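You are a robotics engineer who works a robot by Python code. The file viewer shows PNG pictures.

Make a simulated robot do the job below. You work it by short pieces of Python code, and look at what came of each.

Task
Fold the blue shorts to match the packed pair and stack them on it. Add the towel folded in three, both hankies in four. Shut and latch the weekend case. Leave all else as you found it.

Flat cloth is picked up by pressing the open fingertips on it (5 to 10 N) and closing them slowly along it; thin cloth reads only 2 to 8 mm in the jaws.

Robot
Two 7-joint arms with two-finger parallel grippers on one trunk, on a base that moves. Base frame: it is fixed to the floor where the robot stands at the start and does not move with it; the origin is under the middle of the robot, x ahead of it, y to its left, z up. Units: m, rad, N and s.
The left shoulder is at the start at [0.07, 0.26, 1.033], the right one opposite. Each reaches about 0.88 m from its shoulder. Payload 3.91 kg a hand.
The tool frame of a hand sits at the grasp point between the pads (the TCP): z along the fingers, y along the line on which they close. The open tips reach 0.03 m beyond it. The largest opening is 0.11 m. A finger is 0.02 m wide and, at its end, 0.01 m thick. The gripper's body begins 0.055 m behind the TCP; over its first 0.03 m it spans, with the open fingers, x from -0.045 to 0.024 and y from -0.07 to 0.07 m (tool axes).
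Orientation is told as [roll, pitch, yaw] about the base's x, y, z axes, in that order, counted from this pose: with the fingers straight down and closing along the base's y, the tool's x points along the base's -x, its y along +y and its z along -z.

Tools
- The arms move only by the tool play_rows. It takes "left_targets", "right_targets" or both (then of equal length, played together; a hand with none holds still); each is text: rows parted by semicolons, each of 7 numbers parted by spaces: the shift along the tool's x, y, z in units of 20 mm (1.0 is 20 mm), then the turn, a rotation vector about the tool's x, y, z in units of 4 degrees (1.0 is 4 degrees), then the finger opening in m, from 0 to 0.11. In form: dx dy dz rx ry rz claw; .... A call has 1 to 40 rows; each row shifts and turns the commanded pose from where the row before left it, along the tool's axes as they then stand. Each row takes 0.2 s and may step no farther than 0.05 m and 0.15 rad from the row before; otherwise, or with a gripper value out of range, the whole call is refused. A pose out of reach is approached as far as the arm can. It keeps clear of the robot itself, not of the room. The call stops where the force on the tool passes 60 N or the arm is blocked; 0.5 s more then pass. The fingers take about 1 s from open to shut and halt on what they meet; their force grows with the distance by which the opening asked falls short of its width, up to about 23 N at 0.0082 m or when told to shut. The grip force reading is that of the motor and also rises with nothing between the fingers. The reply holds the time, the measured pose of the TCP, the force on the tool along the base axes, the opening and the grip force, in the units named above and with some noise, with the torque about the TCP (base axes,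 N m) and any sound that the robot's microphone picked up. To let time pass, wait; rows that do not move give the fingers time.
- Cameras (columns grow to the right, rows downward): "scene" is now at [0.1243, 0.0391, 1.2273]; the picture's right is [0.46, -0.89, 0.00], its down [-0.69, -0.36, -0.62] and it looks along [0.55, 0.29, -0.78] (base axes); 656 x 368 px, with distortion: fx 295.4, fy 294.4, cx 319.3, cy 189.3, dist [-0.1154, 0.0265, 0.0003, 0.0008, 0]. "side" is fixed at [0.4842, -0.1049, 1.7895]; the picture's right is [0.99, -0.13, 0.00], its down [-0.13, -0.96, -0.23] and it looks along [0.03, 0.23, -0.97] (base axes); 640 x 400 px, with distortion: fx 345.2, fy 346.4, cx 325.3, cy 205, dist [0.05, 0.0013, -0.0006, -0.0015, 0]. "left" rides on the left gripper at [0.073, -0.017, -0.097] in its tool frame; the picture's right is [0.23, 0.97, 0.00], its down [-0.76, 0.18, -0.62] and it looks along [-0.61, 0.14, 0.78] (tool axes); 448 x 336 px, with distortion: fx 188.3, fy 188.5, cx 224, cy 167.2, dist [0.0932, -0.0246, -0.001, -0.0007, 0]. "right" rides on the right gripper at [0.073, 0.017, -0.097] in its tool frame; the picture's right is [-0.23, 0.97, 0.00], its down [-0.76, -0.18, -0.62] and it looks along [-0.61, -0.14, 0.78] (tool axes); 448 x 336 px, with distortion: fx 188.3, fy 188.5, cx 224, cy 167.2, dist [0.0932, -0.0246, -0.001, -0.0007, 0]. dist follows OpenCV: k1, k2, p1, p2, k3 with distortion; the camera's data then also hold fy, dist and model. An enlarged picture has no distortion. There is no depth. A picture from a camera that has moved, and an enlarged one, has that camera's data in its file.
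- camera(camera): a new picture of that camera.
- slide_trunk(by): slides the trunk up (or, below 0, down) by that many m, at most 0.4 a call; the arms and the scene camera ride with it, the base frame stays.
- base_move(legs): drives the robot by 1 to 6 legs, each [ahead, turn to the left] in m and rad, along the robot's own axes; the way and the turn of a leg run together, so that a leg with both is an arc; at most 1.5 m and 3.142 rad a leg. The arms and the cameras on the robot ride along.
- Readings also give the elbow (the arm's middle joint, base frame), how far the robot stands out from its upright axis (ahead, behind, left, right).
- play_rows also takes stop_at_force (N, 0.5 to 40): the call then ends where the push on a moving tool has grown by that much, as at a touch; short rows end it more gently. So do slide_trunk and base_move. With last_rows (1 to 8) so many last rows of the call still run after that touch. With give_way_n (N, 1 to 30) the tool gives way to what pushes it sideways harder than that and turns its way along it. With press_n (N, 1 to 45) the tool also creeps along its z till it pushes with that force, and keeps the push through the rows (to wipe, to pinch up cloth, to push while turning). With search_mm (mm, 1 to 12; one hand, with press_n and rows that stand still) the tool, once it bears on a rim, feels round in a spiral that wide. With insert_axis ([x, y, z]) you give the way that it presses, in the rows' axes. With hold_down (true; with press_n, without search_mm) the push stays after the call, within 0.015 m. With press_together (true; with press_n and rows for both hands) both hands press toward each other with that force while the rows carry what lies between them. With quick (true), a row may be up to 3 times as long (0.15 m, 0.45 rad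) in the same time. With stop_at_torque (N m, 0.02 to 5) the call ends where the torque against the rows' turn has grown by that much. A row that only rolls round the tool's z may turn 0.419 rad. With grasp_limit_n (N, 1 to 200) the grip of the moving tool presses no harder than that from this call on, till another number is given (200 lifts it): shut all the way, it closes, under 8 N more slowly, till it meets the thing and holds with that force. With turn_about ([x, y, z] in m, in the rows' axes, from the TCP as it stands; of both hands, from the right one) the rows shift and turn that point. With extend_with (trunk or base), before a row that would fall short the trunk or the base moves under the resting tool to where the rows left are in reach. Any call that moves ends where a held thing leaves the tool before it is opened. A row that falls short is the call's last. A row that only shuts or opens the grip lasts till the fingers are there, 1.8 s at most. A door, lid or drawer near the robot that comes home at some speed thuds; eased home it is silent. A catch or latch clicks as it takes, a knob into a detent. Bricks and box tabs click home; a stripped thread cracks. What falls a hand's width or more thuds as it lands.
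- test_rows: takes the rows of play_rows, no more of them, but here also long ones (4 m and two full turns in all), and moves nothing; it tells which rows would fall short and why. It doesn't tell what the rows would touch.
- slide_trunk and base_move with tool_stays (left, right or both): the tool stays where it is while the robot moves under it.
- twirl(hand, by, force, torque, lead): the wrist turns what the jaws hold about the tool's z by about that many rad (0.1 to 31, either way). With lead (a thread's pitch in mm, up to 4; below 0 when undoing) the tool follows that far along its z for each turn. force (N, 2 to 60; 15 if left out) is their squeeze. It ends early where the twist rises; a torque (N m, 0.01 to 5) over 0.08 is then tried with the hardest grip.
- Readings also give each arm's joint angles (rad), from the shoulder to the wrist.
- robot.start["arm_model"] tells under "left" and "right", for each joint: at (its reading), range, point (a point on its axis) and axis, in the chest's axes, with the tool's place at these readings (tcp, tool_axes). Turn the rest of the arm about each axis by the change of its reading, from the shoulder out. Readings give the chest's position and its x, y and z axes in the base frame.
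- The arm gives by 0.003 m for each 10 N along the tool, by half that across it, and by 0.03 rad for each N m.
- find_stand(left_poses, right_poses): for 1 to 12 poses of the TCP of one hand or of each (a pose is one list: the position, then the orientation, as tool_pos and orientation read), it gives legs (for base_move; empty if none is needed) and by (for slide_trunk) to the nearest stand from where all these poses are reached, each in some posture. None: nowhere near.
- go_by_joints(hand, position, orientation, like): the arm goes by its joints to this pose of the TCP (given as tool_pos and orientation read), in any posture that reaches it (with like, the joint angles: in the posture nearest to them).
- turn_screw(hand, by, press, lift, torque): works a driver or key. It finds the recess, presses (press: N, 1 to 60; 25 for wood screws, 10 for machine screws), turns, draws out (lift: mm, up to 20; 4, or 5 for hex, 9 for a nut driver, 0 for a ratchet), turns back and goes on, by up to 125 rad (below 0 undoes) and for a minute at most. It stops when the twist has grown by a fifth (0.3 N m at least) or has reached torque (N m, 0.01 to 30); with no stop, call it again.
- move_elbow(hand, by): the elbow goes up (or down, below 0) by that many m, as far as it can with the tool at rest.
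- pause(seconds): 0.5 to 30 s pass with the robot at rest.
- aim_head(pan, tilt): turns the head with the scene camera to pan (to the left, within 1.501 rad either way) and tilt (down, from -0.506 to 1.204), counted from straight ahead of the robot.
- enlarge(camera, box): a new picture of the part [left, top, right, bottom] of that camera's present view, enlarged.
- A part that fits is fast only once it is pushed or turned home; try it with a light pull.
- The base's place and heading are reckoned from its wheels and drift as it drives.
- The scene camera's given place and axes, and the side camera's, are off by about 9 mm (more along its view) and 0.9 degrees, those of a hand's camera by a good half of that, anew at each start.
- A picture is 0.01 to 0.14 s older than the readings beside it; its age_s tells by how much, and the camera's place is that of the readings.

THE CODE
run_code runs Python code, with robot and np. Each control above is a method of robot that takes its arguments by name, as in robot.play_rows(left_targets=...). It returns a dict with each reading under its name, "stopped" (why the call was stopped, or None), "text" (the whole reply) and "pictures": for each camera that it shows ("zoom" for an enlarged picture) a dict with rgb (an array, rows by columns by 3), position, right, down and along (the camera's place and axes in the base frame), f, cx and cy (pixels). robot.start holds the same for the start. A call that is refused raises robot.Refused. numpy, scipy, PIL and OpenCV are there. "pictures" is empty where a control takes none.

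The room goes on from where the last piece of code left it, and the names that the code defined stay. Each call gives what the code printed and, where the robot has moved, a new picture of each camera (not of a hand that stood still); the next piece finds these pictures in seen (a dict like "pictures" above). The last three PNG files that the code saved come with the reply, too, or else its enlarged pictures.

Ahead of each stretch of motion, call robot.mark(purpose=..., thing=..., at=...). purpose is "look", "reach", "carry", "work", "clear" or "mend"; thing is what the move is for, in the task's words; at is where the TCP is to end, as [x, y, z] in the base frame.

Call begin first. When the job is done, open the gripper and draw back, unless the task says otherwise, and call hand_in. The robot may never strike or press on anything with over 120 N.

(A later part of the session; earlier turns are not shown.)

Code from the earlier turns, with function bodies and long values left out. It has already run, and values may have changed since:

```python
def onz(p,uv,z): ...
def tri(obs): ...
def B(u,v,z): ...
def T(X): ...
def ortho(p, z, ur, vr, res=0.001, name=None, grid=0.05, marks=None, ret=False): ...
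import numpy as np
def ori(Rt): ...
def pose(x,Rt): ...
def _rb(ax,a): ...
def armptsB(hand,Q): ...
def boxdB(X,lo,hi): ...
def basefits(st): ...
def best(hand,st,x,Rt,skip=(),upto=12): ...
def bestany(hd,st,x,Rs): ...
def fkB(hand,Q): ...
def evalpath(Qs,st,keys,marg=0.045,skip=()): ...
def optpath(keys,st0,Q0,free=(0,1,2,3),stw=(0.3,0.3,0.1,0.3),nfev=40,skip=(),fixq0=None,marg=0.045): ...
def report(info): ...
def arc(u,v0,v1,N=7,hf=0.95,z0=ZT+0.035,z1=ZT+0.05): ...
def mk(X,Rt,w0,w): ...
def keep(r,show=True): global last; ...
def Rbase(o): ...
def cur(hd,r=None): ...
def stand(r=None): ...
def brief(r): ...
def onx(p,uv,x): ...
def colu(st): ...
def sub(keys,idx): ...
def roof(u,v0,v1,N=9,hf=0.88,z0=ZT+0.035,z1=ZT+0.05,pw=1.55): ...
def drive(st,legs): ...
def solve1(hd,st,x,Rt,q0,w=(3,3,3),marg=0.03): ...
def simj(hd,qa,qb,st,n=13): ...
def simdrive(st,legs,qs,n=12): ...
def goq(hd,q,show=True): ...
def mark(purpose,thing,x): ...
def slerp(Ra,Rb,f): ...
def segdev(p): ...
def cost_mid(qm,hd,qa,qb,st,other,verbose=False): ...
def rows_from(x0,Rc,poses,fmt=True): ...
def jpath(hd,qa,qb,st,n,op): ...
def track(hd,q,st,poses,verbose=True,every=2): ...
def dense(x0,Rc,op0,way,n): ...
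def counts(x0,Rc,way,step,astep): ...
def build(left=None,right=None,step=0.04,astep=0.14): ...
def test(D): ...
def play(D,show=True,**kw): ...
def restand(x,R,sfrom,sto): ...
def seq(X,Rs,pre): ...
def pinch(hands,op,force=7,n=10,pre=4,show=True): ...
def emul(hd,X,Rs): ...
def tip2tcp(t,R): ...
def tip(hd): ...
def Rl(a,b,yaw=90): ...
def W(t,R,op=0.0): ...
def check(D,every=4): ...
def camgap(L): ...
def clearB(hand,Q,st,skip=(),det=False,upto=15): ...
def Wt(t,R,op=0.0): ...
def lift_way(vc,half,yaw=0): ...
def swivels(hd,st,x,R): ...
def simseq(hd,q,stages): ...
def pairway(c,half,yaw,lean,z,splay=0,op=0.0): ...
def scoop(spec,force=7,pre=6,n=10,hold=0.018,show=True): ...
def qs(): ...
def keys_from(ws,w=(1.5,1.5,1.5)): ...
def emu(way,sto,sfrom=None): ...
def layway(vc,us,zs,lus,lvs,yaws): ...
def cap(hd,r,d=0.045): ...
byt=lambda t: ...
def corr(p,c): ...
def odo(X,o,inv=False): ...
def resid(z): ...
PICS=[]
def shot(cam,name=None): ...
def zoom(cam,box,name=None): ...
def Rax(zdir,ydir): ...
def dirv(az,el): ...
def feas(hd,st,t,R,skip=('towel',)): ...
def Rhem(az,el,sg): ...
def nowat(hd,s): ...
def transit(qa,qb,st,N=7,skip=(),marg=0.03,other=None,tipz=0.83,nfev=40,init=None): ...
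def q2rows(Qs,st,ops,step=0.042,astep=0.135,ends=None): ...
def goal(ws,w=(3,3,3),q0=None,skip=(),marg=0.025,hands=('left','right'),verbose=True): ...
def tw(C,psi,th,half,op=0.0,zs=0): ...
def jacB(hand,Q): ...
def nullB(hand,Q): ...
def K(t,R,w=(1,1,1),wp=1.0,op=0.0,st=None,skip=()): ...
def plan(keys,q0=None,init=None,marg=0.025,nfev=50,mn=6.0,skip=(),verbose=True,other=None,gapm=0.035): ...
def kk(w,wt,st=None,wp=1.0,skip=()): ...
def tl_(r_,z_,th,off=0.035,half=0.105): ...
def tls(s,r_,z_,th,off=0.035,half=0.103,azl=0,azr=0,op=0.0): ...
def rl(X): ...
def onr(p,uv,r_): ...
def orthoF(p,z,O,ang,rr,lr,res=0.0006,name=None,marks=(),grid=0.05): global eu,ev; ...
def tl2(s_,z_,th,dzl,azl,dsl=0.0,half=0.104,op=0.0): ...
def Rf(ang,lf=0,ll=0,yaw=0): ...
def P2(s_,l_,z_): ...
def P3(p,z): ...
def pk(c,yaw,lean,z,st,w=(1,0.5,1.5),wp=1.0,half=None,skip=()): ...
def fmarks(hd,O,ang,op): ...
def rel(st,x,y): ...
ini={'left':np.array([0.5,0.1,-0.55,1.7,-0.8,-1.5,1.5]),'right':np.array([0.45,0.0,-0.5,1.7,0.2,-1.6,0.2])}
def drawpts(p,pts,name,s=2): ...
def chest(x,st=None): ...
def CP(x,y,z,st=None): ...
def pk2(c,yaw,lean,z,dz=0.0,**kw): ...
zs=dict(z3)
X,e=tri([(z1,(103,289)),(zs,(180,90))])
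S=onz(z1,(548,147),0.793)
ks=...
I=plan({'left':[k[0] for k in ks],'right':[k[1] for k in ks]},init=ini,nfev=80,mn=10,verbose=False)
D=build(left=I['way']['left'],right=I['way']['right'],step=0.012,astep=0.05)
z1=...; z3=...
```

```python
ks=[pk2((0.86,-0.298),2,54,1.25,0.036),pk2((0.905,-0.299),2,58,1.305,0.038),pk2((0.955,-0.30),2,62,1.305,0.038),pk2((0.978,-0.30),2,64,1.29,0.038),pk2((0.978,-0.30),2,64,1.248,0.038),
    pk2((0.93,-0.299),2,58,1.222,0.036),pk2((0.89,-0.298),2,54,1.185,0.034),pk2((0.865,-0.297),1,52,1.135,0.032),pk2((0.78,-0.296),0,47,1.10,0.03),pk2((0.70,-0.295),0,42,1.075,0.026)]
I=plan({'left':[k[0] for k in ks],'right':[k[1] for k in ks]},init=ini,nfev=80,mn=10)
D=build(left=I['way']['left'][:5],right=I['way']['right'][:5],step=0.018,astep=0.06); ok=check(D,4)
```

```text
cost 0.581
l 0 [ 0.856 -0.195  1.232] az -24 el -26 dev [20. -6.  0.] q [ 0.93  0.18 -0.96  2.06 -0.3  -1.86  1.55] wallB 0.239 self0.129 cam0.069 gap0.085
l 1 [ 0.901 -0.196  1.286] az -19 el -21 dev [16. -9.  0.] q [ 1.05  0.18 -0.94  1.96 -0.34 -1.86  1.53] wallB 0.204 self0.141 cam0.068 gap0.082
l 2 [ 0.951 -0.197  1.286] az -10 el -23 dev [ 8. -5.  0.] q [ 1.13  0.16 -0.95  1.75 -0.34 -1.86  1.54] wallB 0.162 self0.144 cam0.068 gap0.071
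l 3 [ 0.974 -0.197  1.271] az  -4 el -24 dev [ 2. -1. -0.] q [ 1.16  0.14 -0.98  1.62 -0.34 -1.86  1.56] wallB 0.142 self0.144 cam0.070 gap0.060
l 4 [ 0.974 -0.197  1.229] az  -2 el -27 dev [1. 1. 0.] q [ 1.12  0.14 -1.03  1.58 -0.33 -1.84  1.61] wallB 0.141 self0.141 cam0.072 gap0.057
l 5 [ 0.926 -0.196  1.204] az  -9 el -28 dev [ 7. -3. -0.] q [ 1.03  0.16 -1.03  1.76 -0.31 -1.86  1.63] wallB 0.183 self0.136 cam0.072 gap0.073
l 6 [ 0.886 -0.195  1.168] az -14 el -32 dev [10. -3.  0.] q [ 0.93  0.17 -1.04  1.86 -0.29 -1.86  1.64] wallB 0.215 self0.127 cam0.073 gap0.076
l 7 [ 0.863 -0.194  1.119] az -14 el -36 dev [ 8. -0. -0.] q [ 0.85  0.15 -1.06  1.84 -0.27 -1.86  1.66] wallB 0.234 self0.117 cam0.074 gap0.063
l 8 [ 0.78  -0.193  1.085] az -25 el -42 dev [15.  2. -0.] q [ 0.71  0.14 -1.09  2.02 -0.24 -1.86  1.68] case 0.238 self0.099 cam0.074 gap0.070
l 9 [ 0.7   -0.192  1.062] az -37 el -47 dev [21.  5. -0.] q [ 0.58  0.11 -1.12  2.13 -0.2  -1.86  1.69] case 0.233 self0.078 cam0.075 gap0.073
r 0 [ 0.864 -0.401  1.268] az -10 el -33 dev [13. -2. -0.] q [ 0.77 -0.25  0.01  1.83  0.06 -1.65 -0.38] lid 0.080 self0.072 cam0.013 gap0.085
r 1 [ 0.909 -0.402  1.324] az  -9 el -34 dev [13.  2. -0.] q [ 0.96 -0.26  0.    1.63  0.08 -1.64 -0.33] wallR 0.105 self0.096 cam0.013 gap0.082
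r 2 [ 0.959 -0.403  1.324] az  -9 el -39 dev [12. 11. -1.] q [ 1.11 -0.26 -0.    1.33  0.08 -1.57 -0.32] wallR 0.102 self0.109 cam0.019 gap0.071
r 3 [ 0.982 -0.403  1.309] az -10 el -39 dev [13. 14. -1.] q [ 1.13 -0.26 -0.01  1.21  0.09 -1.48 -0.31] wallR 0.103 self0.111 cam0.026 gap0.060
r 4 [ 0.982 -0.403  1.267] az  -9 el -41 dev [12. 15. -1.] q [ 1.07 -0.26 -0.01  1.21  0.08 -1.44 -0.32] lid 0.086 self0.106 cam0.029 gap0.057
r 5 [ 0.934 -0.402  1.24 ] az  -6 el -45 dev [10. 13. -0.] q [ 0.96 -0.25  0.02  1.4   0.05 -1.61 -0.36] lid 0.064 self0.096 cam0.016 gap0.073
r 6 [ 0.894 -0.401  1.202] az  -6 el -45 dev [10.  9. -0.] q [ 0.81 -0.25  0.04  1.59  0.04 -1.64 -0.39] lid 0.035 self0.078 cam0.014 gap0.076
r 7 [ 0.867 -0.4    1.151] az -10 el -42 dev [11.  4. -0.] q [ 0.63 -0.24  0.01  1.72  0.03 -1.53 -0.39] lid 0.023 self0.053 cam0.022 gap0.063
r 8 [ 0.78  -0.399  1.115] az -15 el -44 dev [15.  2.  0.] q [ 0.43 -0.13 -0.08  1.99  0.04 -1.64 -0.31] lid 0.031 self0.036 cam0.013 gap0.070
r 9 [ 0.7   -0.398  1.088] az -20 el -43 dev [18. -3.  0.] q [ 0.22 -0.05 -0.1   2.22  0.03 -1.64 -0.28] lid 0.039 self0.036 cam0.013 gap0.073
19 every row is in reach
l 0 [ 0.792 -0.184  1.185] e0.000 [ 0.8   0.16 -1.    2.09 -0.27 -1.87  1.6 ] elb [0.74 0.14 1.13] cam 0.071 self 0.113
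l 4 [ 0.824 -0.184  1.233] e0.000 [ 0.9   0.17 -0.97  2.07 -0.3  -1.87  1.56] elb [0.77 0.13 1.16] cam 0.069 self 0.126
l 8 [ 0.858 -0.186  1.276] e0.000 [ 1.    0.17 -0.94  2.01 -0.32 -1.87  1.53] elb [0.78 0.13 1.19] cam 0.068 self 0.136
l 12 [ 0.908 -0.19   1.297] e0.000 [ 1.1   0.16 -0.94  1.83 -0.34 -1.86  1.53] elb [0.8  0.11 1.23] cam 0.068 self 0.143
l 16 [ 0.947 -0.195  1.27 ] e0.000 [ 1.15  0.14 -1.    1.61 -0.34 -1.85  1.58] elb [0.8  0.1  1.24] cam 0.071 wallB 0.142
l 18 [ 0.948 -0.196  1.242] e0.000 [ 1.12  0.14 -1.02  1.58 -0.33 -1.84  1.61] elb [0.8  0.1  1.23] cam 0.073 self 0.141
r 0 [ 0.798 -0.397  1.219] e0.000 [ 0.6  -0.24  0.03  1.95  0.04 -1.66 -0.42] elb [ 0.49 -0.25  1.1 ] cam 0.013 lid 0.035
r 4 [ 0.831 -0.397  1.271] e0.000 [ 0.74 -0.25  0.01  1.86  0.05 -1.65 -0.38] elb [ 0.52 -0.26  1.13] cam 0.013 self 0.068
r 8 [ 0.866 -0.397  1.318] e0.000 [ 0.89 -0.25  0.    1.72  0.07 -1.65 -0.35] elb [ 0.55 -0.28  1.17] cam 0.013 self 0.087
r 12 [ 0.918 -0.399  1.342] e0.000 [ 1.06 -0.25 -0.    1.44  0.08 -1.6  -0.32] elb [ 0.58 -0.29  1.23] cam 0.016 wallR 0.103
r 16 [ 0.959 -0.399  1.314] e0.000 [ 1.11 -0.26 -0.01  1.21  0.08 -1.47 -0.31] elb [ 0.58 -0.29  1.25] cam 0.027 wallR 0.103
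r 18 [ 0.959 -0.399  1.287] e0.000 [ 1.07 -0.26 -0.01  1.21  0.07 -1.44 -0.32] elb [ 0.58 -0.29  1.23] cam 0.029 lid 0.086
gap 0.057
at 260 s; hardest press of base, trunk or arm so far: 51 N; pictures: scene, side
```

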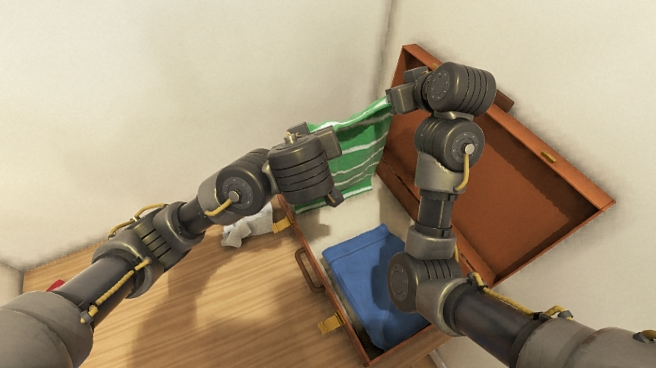

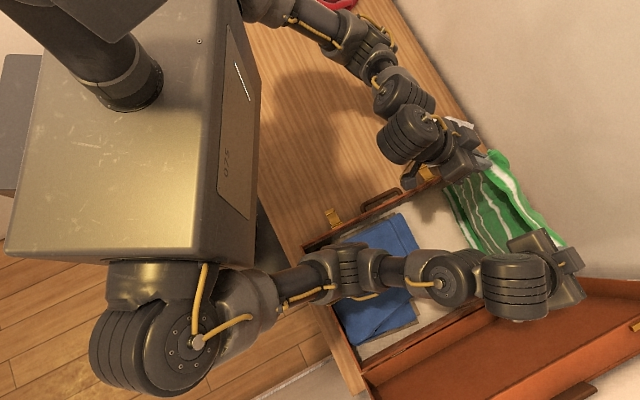

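```python
for hd in ('left','right'):
    for i in (3,4):
        x,R,o=I['way'][hd][i]; I['way'][hd][i]=(x+np.array([0.012,0,0]),R,o)
D=build(left=I['way']['left'][:5],right=I['way']['right'][:5],step=0.018,astep=0.06)
if 'every' in test(D):
    mark('mend','towel',(I['way']['left'][4][0]+I['way']['right'][4][0])/2); play(D)
    z1=zoom('scene',(265,125,395,205),'a.png'); z3=zoom('side',(440,140,570,280),'b.png')
```

```text
t 264.8 stopped: None stand [ 0.293  0.042 -0.478  1.382]
  l [ 0.9603 -0.1961  1.242 ] lean [63. -5.] yaw-1 open 0.0045 grip 18.6 F [-0.4 -0.7 -0.3] q [ 1.13  0.15 -1.02  1.55 -0.3  -1.8   1.59] cam 0.074
  r [ 0.9713 -0.3994  1.287 ] lean [ 49. -10.] yaw-5 open 0.0112 grip 22.5 F [ 0.4  0.9 -0.7] q [ 1.1  -0.26 -0.01  1.14  0.06 -1.39 -0.3 ] cam 0.032
   > left joints allow a turn about the tool's z of: [1.571, -2.443]
   > right joints allow a turn about the tool's z of: [1.396, -5.585]
   > hardest press of base, trunk or arm so far: 51 N
at 265 s; hardest press of base, trunk or arm so far: 51 N; pictures: scene, right, left, side, a.png, b.png
```

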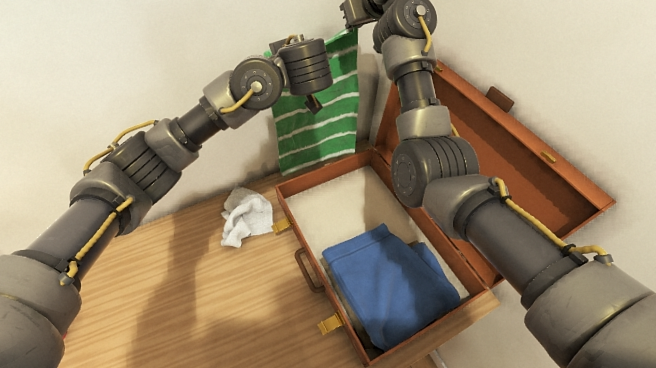

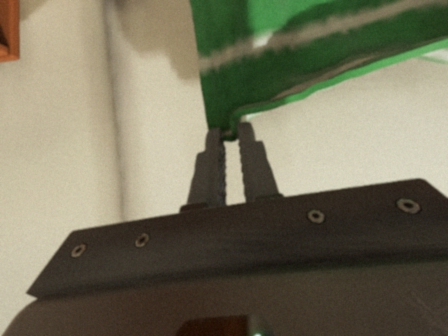

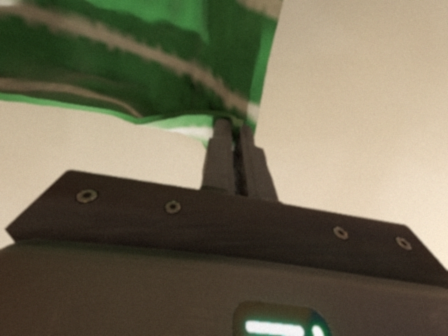

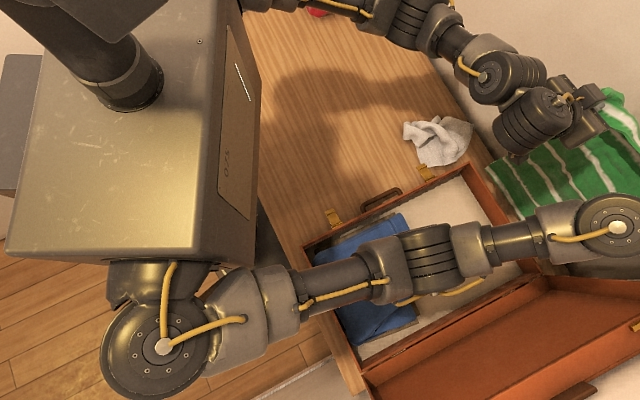

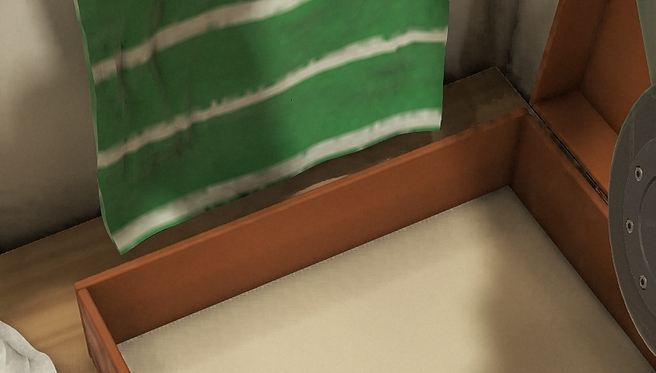

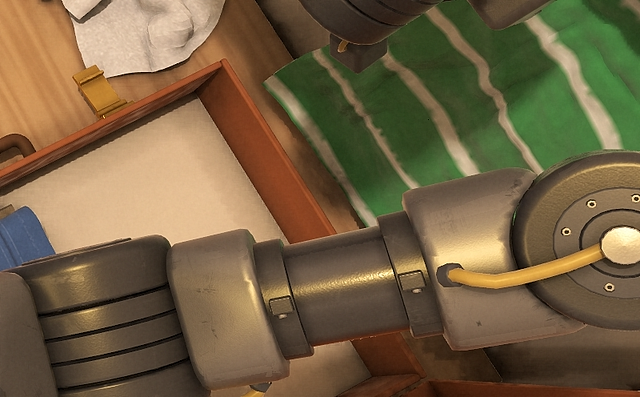

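```python
ks=[pk2((0.97,-0.302),2,62,1.232,0.038),pk2((0.925,-0.302),2,58,1.21,0.036),pk2((0.89,-0.301),2,54,1.175,0.034),pk2((0.855,-0.30),1,52,1.125,0.032),pk2((0.80,-0.298),0,47,1.10,0.03)]
I=plan({'left':[k[0] for k in ks],'right':[k[1] for k in ks]},init=ini,nfev=80,mn=10,verbose=False); print(I['cost'])
D=build(left=I['way']['left'],right=I['way']['right'],step=0.016,astep=0.06)
if check(D,4):
    mark('work','towel',(I['way']['left'][-1][0]+I['way']['right'][-1][0])/2); play(D)
    z1=zoom('scene',(265,135,405,225),'a.png'); z3=zoom('side',(420,140,560,290),'b.png')
```

```text
0.18054089061345552
19 every row is in reach
l 0 [ 0.95  -0.197  1.234] e0.000 [ 1.12  0.14 -1.04  1.57 -0.3  -1.82  1.6 ] elb [0.8  0.1  1.23] cam 0.073 wallB 0.138
l 4 [ 0.907 -0.196  1.212] e0.000 [ 1.04  0.15 -1.05  1.71 -0.29 -1.86  1.63] elb [0.79 0.11 1.2 ] cam 0.072 self 0.135
l 8 [ 0.87  -0.193  1.182] e0.000 [ 0.95  0.16 -1.06  1.81 -0.27 -1.86  1.64] elb [0.77 0.12 1.18] cam 0.073 self 0.128
l 12 [ 0.843 -0.192  1.146] e0.000 [ 0.88  0.15 -1.08  1.84 -0.26 -1.86  1.66] elb [0.76 0.13 1.15] cam 0.073 self 0.120
l 16 [ 0.804 -0.189  1.116] e0.000 [ 0.8   0.15 -1.09  1.9  -0.24 -1.86  1.67] elb [0.74 0.14 1.13] cam 0.074 self 0.109
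l 18 [ 0.779 -0.187  1.105] e0.000 [ 0.75  0.14 -1.1   1.95 -0.23 -1.86  1.68] elb [0.73 0.14 1.11] cam 0.074 self 0.104
r 0 [ 0.962 -0.401  1.279] e0.000 [ 1.07 -0.26  0.01  1.18  0.05 -1.43 -0.31] elb [ 0.58 -0.29  1.23] cam 0.029 lid 0.079
r 4 [ 0.919 -0.403  1.255] e0.000 [ 0.97 -0.25  0.04  1.37  0.02 -1.58 -0.35] elb [ 0.56 -0.28  1.2 ] cam 0.018 lid 0.057
r 8 [ 0.882 -0.402  1.223] e0.000 [ 0.84 -0.25  0.05  1.53  0.01 -1.64 -0.38] elb [ 0.54 -0.27  1.16] cam 0.014 lid 0.032
r 12 [ 0.85  -0.4    1.182] e0.000 [ 0.68 -0.24  0.02  1.68  0.   -1.57 -0.37] elb [ 0.5  -0.26  1.11] lid 0.018 cam 0.019
r 16 [ 0.807 -0.398  1.149] e0.000 [ 0.54 -0.21 -0.    1.83 -0.   -1.59 -0.36] elb [ 0.46 -0.25  1.08] cam 0.018 lid 0.023
r 18 [ 0.78  -0.397  1.137] e0.000 [ 0.49 -0.19 -0.    1.9  -0.   -1.65 -0.37] elb [ 0.45 -0.25  1.07] cam 0.013 lid 0.024
gap 0.058
t 271.5 stopped: None stand [ 0.293  0.042 -0.478  1.383]
  l [ 0.7786 -0.186   1.1043] lean [ 47. -22.] yaw-10 open 0.0045 grip 17.9 F [-0.4 -0.1 -0.4] q [ 0.74  0.14 -1.09  1.95 -0.26 -1.86  1.7 ] cam 0.075
  r [ 0.7795 -0.3956  1.1371] lean [ 43. -11.] yaw-7 open 0.011 grip 22.7 F [ 0.7  0.5 -0.4] q [ 0.49 -0.2   0.    1.9  -0.01 -1.64 -0.37] cam 0.013
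   > left joints allow a turn about the tool's z of: [1.396, -1.571]
   > right joints allow a turn about the tool's z of: [4.014, -0.524]
   > hardest press of base, trunk or arm so far: 51 N
at 272 s; hardest press of base, trunk or arm so far: 51 N; pictures: scene, right, left, side, a.png, b.png
```

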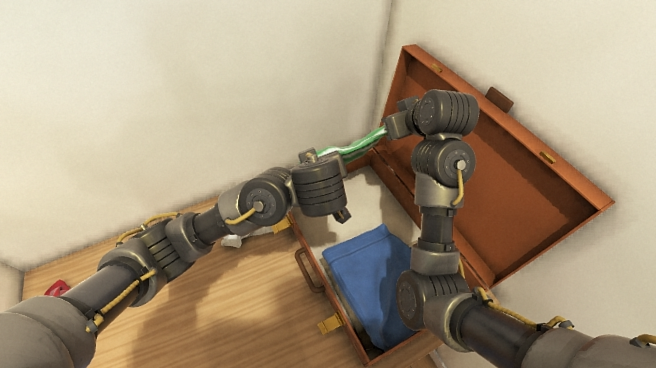

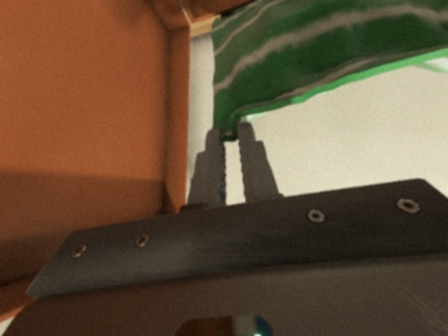

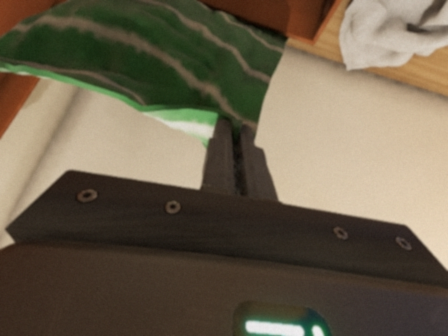

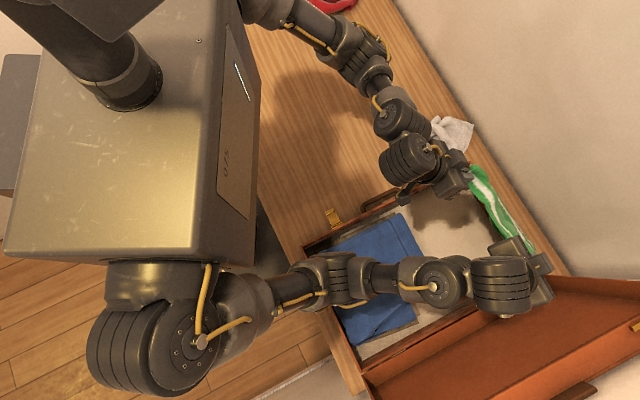

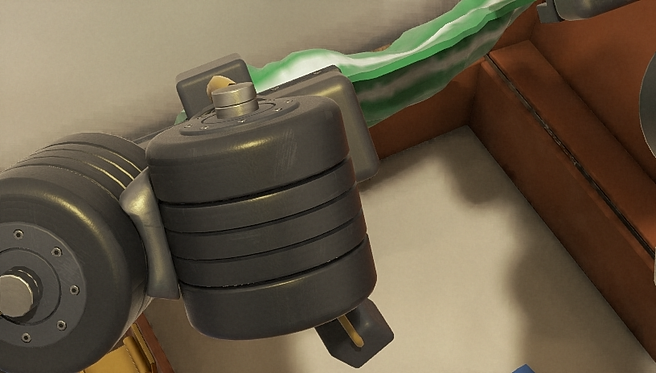

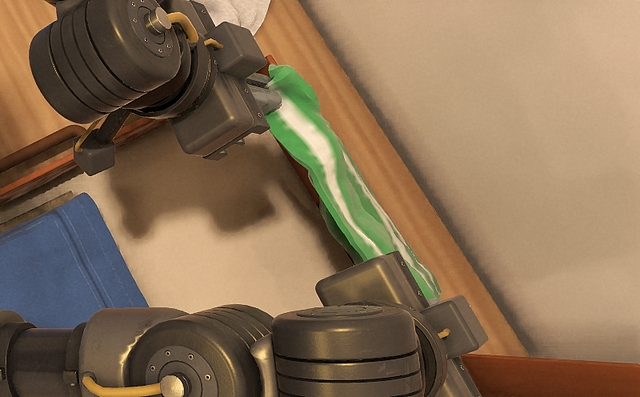

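```python
ks=[pk2((0.75,-0.297),0,45,1.075,0.028),pk2((0.71,-0.296),0,42,1.055,0.026),pk2((0.675,-0.295),0,40,1.045,0.026)]
I=plan({'left':[k[0] for k in ks],'right':[k[1] for k in ks]},init=ini,nfev=80,mn=10)
D=build(left=I['way']['left'],right=I['way']['right'],step=0.014,astep=0.06)
if check(D,4):
    mark('work','towel',(I['way']['left'][-1][0]+I['way']['right'][-1][0])/2); play(D)
    z1=zoom('scene',(265,135,405,225),'a.png'); z3=zoom('side',(400,140,560,290),'b.png')
```

```text
cost 0.275
l 0 [ 0.75  -0.194  1.061] az -27 el -45 dev [15.  4. -0.] q [ 0.65  0.12 -1.1   2.02 -0.24 -1.86  1.71] case 0.224 self0.088 cam0.075 gap0.066
l 1 [ 0.71  -0.193  1.042] az -32 el -49 dev [17.  5. -0.] q [ 0.58  0.1  -1.12  2.05 -0.22 -1.86  1.71] case 0.216 self0.076 cam0.076 gap0.067
l 2 [ 0.675 -0.192  1.032] az -37 el -51 dev [18.  7. -0.] q [ 0.52  0.08 -1.14  2.09 -0.2  -1.86  1.72] case 0.215 self0.066 cam0.076 gap0.069
r 0 [ 0.75  -0.4    1.089] az -18 el -46 dev [16.  2.  0.] q [ 0.35 -0.07 -0.1   2.05 -0.01 -1.63 -0.24] lid 0.034 self0.036 cam0.013 gap0.066
r 1 [ 0.71  -0.399  1.068] az -20 el -47 dev [17. -0.  0.] q [ 0.24 -0.05 -0.09  2.14 -0.02 -1.63 -0.25] lid 0.037 self0.036 cam0.014 gap0.067
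r 2 [ 0.675 -0.398  1.058] az -21 el -47 dev [18. -2.  0.] q [ 0.15 -0.05 -0.06  2.23 -0.01 -1.64 -0.31] lid 0.039 self0.036 cam0.013 gap0.069
12 every row is in reach
l 0 [ 0.769 -0.186  1.1  ] e0.000 [ 0.72  0.14 -1.09  1.97 -0.26 -1.86  1.7 ] elb [0.72 0.14 1.11] cam 0.075 self 0.099
l 4 [ 0.731 -0.184  1.082] e0.000 [ 0.65  0.12 -1.1   2.02 -0.24 -1.86  1.71] elb [0.7  0.15 1.09] cam 0.075 self 0.088
l 8 [ 0.693 -0.182  1.065] e0.000 [ 0.58  0.1  -1.12  2.05 -0.22 -1.86  1.71] elb [0.67 0.15 1.07] cam 0.076 self 0.076
l 11 [ 0.66  -0.181  1.055] e0.000 [ 0.52  0.08 -1.13  2.09 -0.2  -1.86  1.72] elb [0.65 0.15 1.06] self 0.066 cam 0.076
r 0 [ 0.77  -0.395  1.132] e0.000 [ 0.46 -0.18 -0.02  1.93 -0.01 -1.64 -0.35] elb [ 0.44 -0.25  1.06] cam 0.013 lid 0.027
r 4 [ 0.73  -0.394  1.11 ] e0.000 [ 0.35 -0.07 -0.1   2.05 -0.01 -1.63 -0.24] elb [ 0.39 -0.27  1.04] cam 0.013 lid 0.034
r 8 [ 0.691 -0.392  1.09 ] e0.000 [ 0.24 -0.05 -0.09  2.15 -0.02 -1.63 -0.25] elb [ 0.35 -0.26  1.02] cam 0.013 self 0.036
r 11 [ 0.656 -0.391  1.08 ] e0.000 [ 0.15 -0.05 -0.06  2.23 -0.01 -1.64 -0.31] elb [ 0.32 -0.24  1.01] cam 0.013 self 0.035
gap 0.066
t 275.2 stopped: None stand [ 0.294  0.042 -0.478  1.382]
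  l [ 0.6607 -0.1801  1.0547] lean [ 33. -26.] yaw-13 open 0.0045 grip 18.2 F [-0.2 -0.3 -0.1] q [ 0.52  0.08 -1.14  2.09 -0.2  -1.87  1.72] self 0.067
  r [ 0.6554 -0.3904  1.08  ] lean [ 41. -19.] yaw-11 open 0.011 grip 21.9 F [ 0.9  0.7 -0.4] q [ 0.15 -0.02 -0.09  2.24  0.02 -1.64 -0.28] cam 0.013
   > left joints allow a turn about the tool's z of: [1.396, -1.396]
   > right joints allow a turn about the tool's z of: [3.316, -2.618]
   > hardest press of base, trunk or arm so far: 51 N
at 276 s; hardest press of base, trunk or arm so far: 51 N; pictures: scene, right, left, side, a.png, b.png
```

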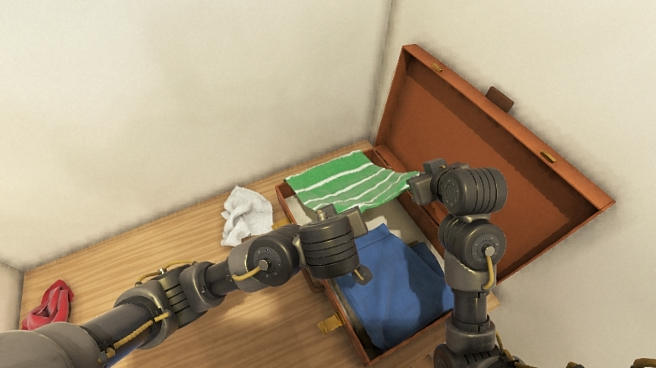

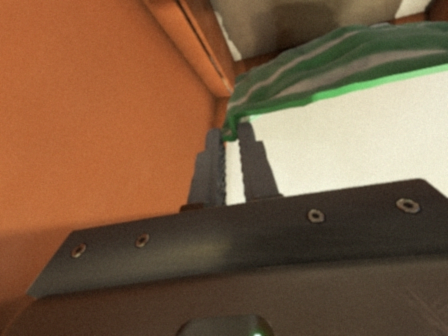

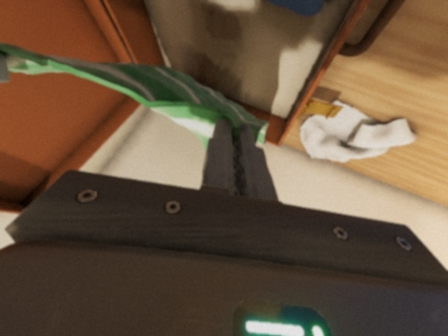

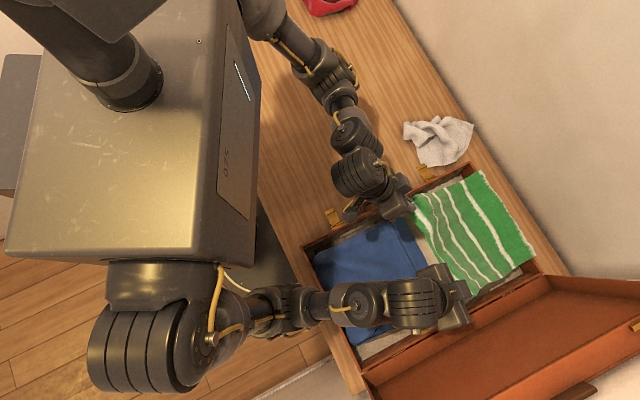

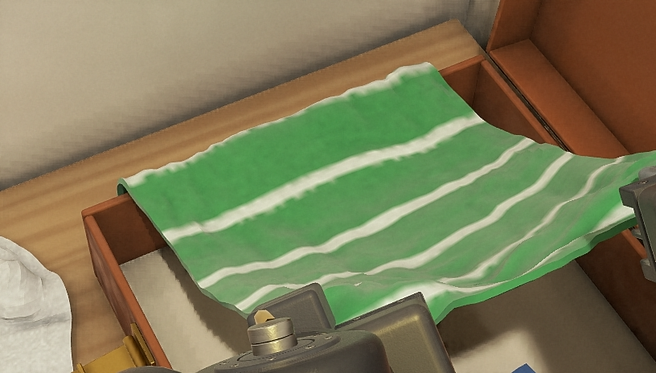

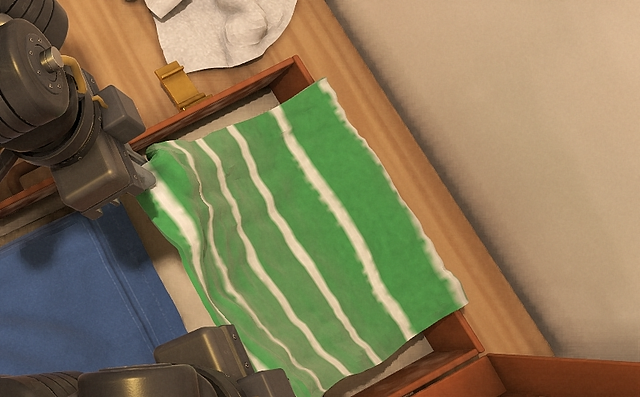

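```python
ks=[pk2((0.668,-0.293),0,40,1.06,0.026),pk2((0.662,-0.292),0,40,1.075,0.026)]
I=plan({'left':[k[0] for k in ks],'right':[k[1] for k in ks]},nfev=80,mn=10)
D=build(left=I['way']['left'],right=I['way']['right'],step=0.008,astep=0.05)
if check(D,4):
    mark('work','towel',(I['way']['left'][-1][0]+I['way']['right'][-1][0])/2); play(D)
    z1=zoom('scene',(265,135,405,225),'a.png'); z3=zoom('side',(400,140,560,290),'b.png')
```

```text
cost 0.272
l 0 [ 0.668 -0.19   1.047] az -41 el -50 dev [21.  7. -0.] q [ 0.51  0.09 -1.12  2.15 -0.19 -1.86  1.69] case 0.229 self0.066 cam0.075 gap0.075
l 1 [ 0.662 -0.189  1.062] az -44 el -48 dev [24.  7. -1.] q [ 0.51  0.09 -1.11  2.2  -0.19 -1.86  1.68] case 0.242 self0.066 cam0.074 gap0.079
r 0 [ 0.668 -0.396  1.073] az -21 el -44 dev [18. -4.  0.] q [ 0.14 -0.05 -0.06  2.29  0.05 -1.64 -0.35] lid 0.042 self0.036 cam0.013 gap0.075
r 1 [ 0.662 -0.395  1.088] az -21 el -42 dev [19. -6. -0.] q [ 0.13 -0.05 -0.06  2.34  0.05 -1.64 -0.36] lid 0.044 self0.036 cam0.013 gap0.079
5 every row is in reach
l 0 [ 0.658 -0.179  1.06 ] e0.000 [ 0.52  0.09 -1.13  2.11 -0.2  -1.86  1.71] elb [0.66 0.15 1.06] self 0.067 cam 0.075
l 4 [ 0.648 -0.175  1.084] e0.000 [ 0.51  0.09 -1.11  2.2  -0.19 -1.86  1.68] elb [0.65 0.16 1.06] self 0.066 cam 0.074
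r 0 [ 0.653 -0.39   1.085] e0.000 [ 0.15 -0.03 -0.08  2.26  0.03 -1.64 -0.3 ] elb [ 0.32 -0.25  1.01] cam 0.013 self 0.040
r 4 [ 0.641 -0.387  1.108] e0.000 [ 0.13 -0.06 -0.06  2.34  0.05 -1.64 -0.36] elb [ 0.32 -0.24  1.01] cam 0.013 self 0.035
gap 0.071
t 277.6 stopped: None stand [ 0.293  0.042 -0.478  1.382]
  l [ 0.6473 -0.1752  1.0846] lean [ 33. -32.] yaw-16 open 0.0046 grip 17.9 F [-0.  -0.4 -0.4] q [ 0.51  0.09 -1.11  2.2  -0.18 -1.87  1.67] self 0.066
  r [ 0.6414 -0.3879  1.1082] lean [ 46. -21.] yaw-11 open 0.011 grip 22.7 F [ 0.5  0.6 -0.7] q [ 0.14 -0.05 -0.06  2.34  0.05 -1.65 -0.35] cam 0.013
   > left joints allow a turn about the tool's z of: [1.222, -1.396]
   > right joints allow a turn about the tool's z of: [3.316, -2.618]
   > hardest press of base, trunk or arm so far: 51 N
at 278 s; hardest press of base, trunk or arm so far: 51 N; pictures: scene, right, left, side, a.png, b.png
```

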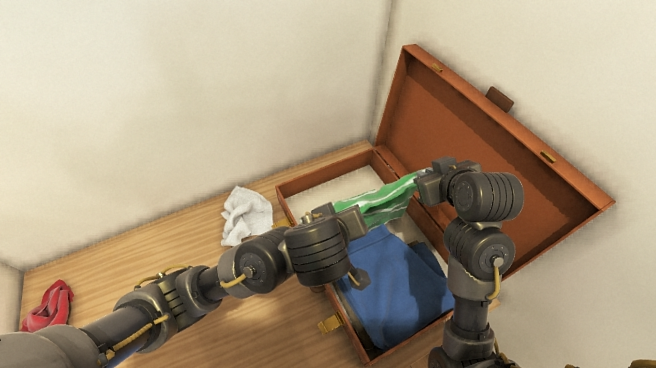

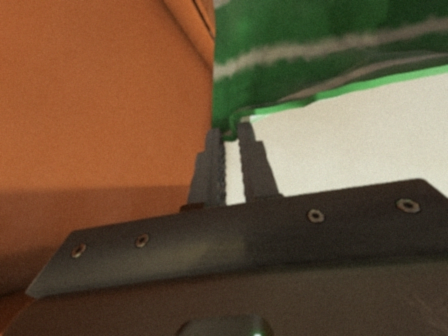

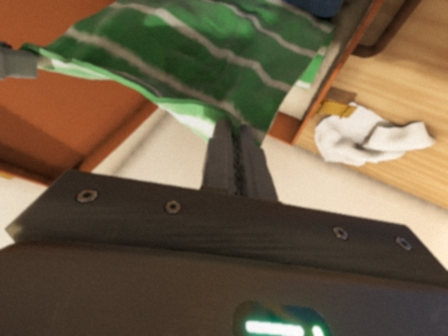

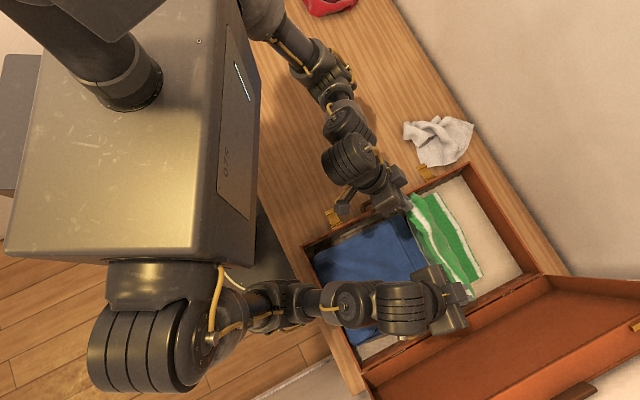

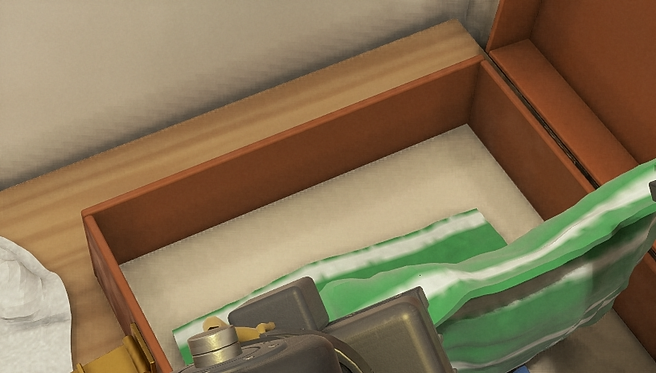

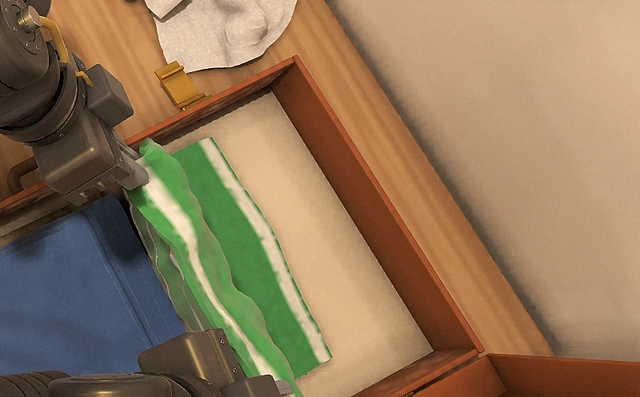

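```python
z3=zoom('side',(380,160,540,310)); ortho(z3,0.797,(0.62,0.96),(-0.50,-0.12),0.0005,'a.png')
z1=zoom('scene',(280,160,430,250)); ortho(z1,0.797,(0.62,0.96),(-0.50,-0.12),0.0005,'b.png')
```

```text
at 280 s; hardest press of base, trunk or arm so far: 51 N; pictures: a.png, b.png
```

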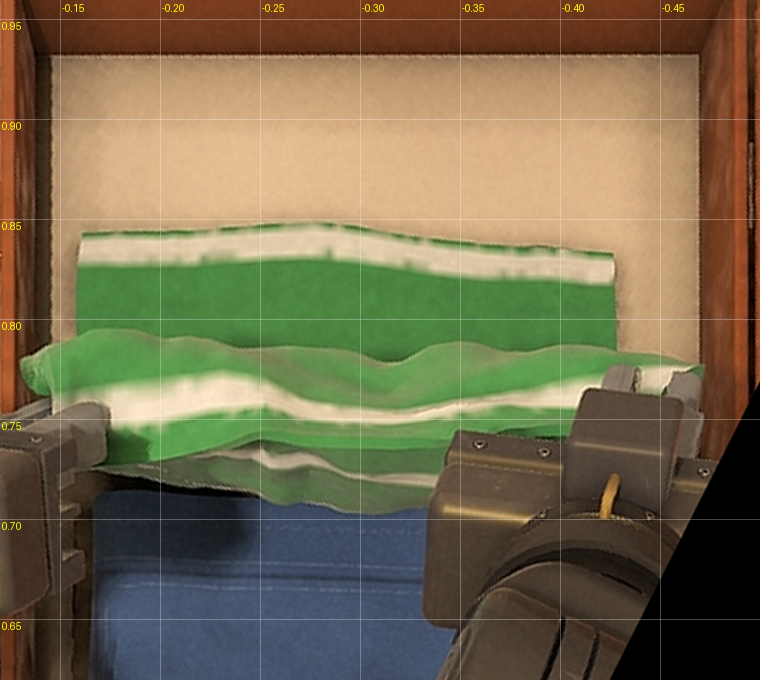

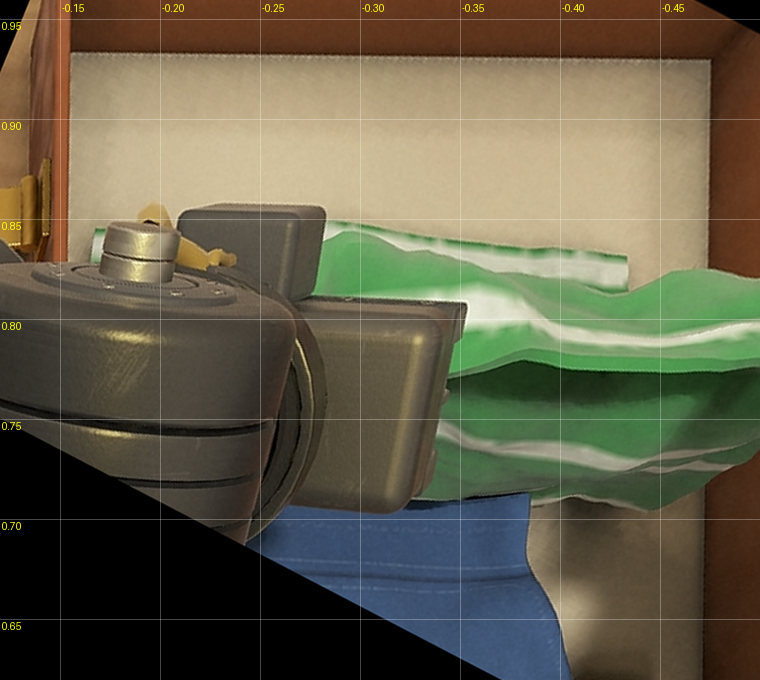

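```python
ks=[pk2((0.71,-0.294),-1,43,1.075,0.026),pk2((0.75,-0.294),-2,44,1.033,0.024),pk2((0.80,-0.294),-2,44,0.985,0.022),pk2((0.862,-0.294),-2,44,0.927,0.02),pk2((0.80,-0.294),-2,32,0.862,0.01),pk2((0.735,-0.294),-2,16,0.82)]
I=plan({'left':[k[0] for k in ks],'right':[k[1] for k in ks]},init=ini,nfev=80,mn=10)
D=build(left=I['way']['left'][:3],right=I['way']['right'][:3],step=0.018,astep=0.07)
if check(D,4):
    mark('work','towel',(I['way']['left'][3][0]+I['way']['right'][3][0])/2); play(D)
    z1=zoom('scene',(280,160,430,250),'a.png'); z3=zoom('side',(380,160,540,310),'b.png'); ortho(z1,0.805,(0.62,0.96),(-0.50,-0.12),0.0005,'c.png')
```

```text
cost 0.233
l 0 [ 0.712 -0.191  1.062] az -35 el -46 dev [19.  5. -0.] q [ 0.59  0.12 -1.11  2.11 -0.22 -1.86  1.68] case 0.231 self0.081 cam0.074 gap0.071
l 1 [ 0.754 -0.191  1.021] az -20 el -48 dev [ 8.  3. -0.] q [ 0.65  0.11 -1.15  1.91 -0.24 -1.86  1.74] case 0.188 self0.086 cam0.077 gap0.058
l 2 [ 0.804 -0.191  0.974] az  -8 el -48 dev [1. 2. 0.] q [ 0.7   0.1  -1.18  1.66 -0.24 -1.77  1.78] case 0.139 self0.090 cam0.082 gap0.053
l 3 [ 0.866 -0.191  0.917] az  -7 el -50 dev [-0.  4.  0.] q [ 0.73  0.12 -1.18  1.4  -0.24 -1.51  1.77] case 0.086 self0.097 cam0.093 gap0.050
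l 4 [ 0.804 -0.191  0.857] az  -9 el -59 dev [-0.  1.  0.] q [ 0.59  0.06 -1.1   1.35 -0.26 -1.47  1.75] case 0.049 self0.072 cam0.094 gap0.049
l 5 [ 0.739 -0.191  0.82 ] az -13 el -68 dev [ 0. -5. -0.] q [ 0.46  0.   -0.99  1.34 -0.3  -1.47  1.72] case 0.031 self0.047 cam0.093 gap0.049
r 0 [ 0.708 -0.397  1.088] az -20 el -44 dev [17. -2.  0.] q [ 0.24 -0.05 -0.1   2.2   0.02 -1.63 -0.26] lid 0.040 self0.036 cam0.013 gap0.071
r 1 [ 0.746 -0.397  1.045] az -18 el -52 dev [14.  6. -0.] q [ 0.32 -0.06 -0.12  1.97  0.02 -1.63 -0.25] lid 0.033 self0.036 cam0.014 gap0.058
r 2 [ 0.796 -0.397  0.996] az -13 el -58 dev [ 9. 13. -0.] q [ 0.43 -0.13 -0.07  1.66  0.01 -1.55 -0.3 ] lid 0.024 self0.036 cam0.020 gap0.053
r 3 [ 0.858 -0.397  0.937] az -10 el -53 dev [ 9.  7. -0.] q [ 0.48 -0.17 -0.02  1.33 -0.02 -1.18 -0.32] lid 0.023 self0.036 cam0.048 gap0.050
r 4 [ 0.796 -0.397  0.867] az -14 el -64 dev [ 9.  7. -1.] q [ 0.41 -0.11 -0.09  1.31  0.02 -1.28 -0.32] lid 0.023 self0.036 cam0.041 gap0.049
r 5 [ 0.731 -0.397  0.82 ] az -18 el -72 dev [ 9. -2. -0.] q [ 0.31 -0.06 -0.11  1.35  0.03 -1.34 -0.33] lid 0.023 self0.036 cam0.036 gap0.049
11 every row is in reach
l 0 [ 0.663 -0.176  1.084] e0.000 [ 0.53  0.1  -1.11  2.17 -0.19 -1.87  1.67] elb [0.66 0.15 1.06] self 0.070 cam 0.074
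l 4 [ 0.715 -0.182  1.063] e0.000 [ 0.62  0.12 -1.12  2.02 -0.23 -1.86  1.71] elb [0.69 0.15 1.08] cam 0.075 self 0.083
l 8 [ 0.759 -0.186  1.02 ] e0.000 [ 0.67  0.11 -1.16  1.79 -0.25 -1.82  1.76] elb [0.7  0.14 1.09] cam 0.080 self 0.088
l 10 [ 0.784 -0.188  0.996] e0.000 [ 0.7   0.1  -1.18  1.66 -0.25 -1.77  1.78] elb [0.7  0.13 1.1 ] cam 0.082 self 0.090
r 0 [ 0.657 -0.389  1.108] e0.000 [ 0.17 -0.05 -0.07  2.29  0.04 -1.65 -0.32] elb [ 0.33 -0.25  1.02] cam 0.013 self 0.035
r 4 [ 0.708 -0.391  1.089] e0.000 [ 0.28 -0.06 -0.11  2.09  0.02 -1.63 -0.25] elb [ 0.37 -0.26  1.03] cam 0.013 self 0.035
r 8 [ 0.755 -0.392  1.045] e0.000 [ 0.37 -0.1  -0.1   1.82  0.01 -1.59 -0.28] elb [ 0.4  -0.26  1.04] cam 0.016 lid 0.029
r 10 [ 0.781 -0.394  1.022] e0.000 [ 0.43 -0.13 -0.07  1.66  0.   -1.55 -0.3 ] elb [ 0.42 -0.26  1.05] cam 0.020 lid 0.024
gap 0.053
t 282.6 stopped: None stand [ 0.293  0.042 -0.478  1.382]
  l [ 0.7843 -0.1883  0.9974] lean [42. -8.] yaw-5 open 0.0045 grip 17.9 F [-0.3  0.1 -0.2] q [ 0.7   0.11 -1.19  1.66 -0.24 -1.76  1.78] cam 0.083
  r [ 0.781  -0.3934  1.0219] lean [31. -7.] yaw-6 open 0.011 grip 22.8 F [ 0.9  0.8 -0.6] q [ 0.43 -0.13 -0.07  1.66  0.   -1.55 -0.3 ] cam 0.020
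   > left joints allow a turn about the tool's z of: [1.745, -2.094]
   > right joints allow a turn about the tool's z of: [2.967, -4.014]
   > hardest press of base, trunk or arm so far: 51 N
at 283 s; hardest press of base, trunk or arm so far: 51 N; pictures: scene, right, left, side, a.png, b.png, c.png
```

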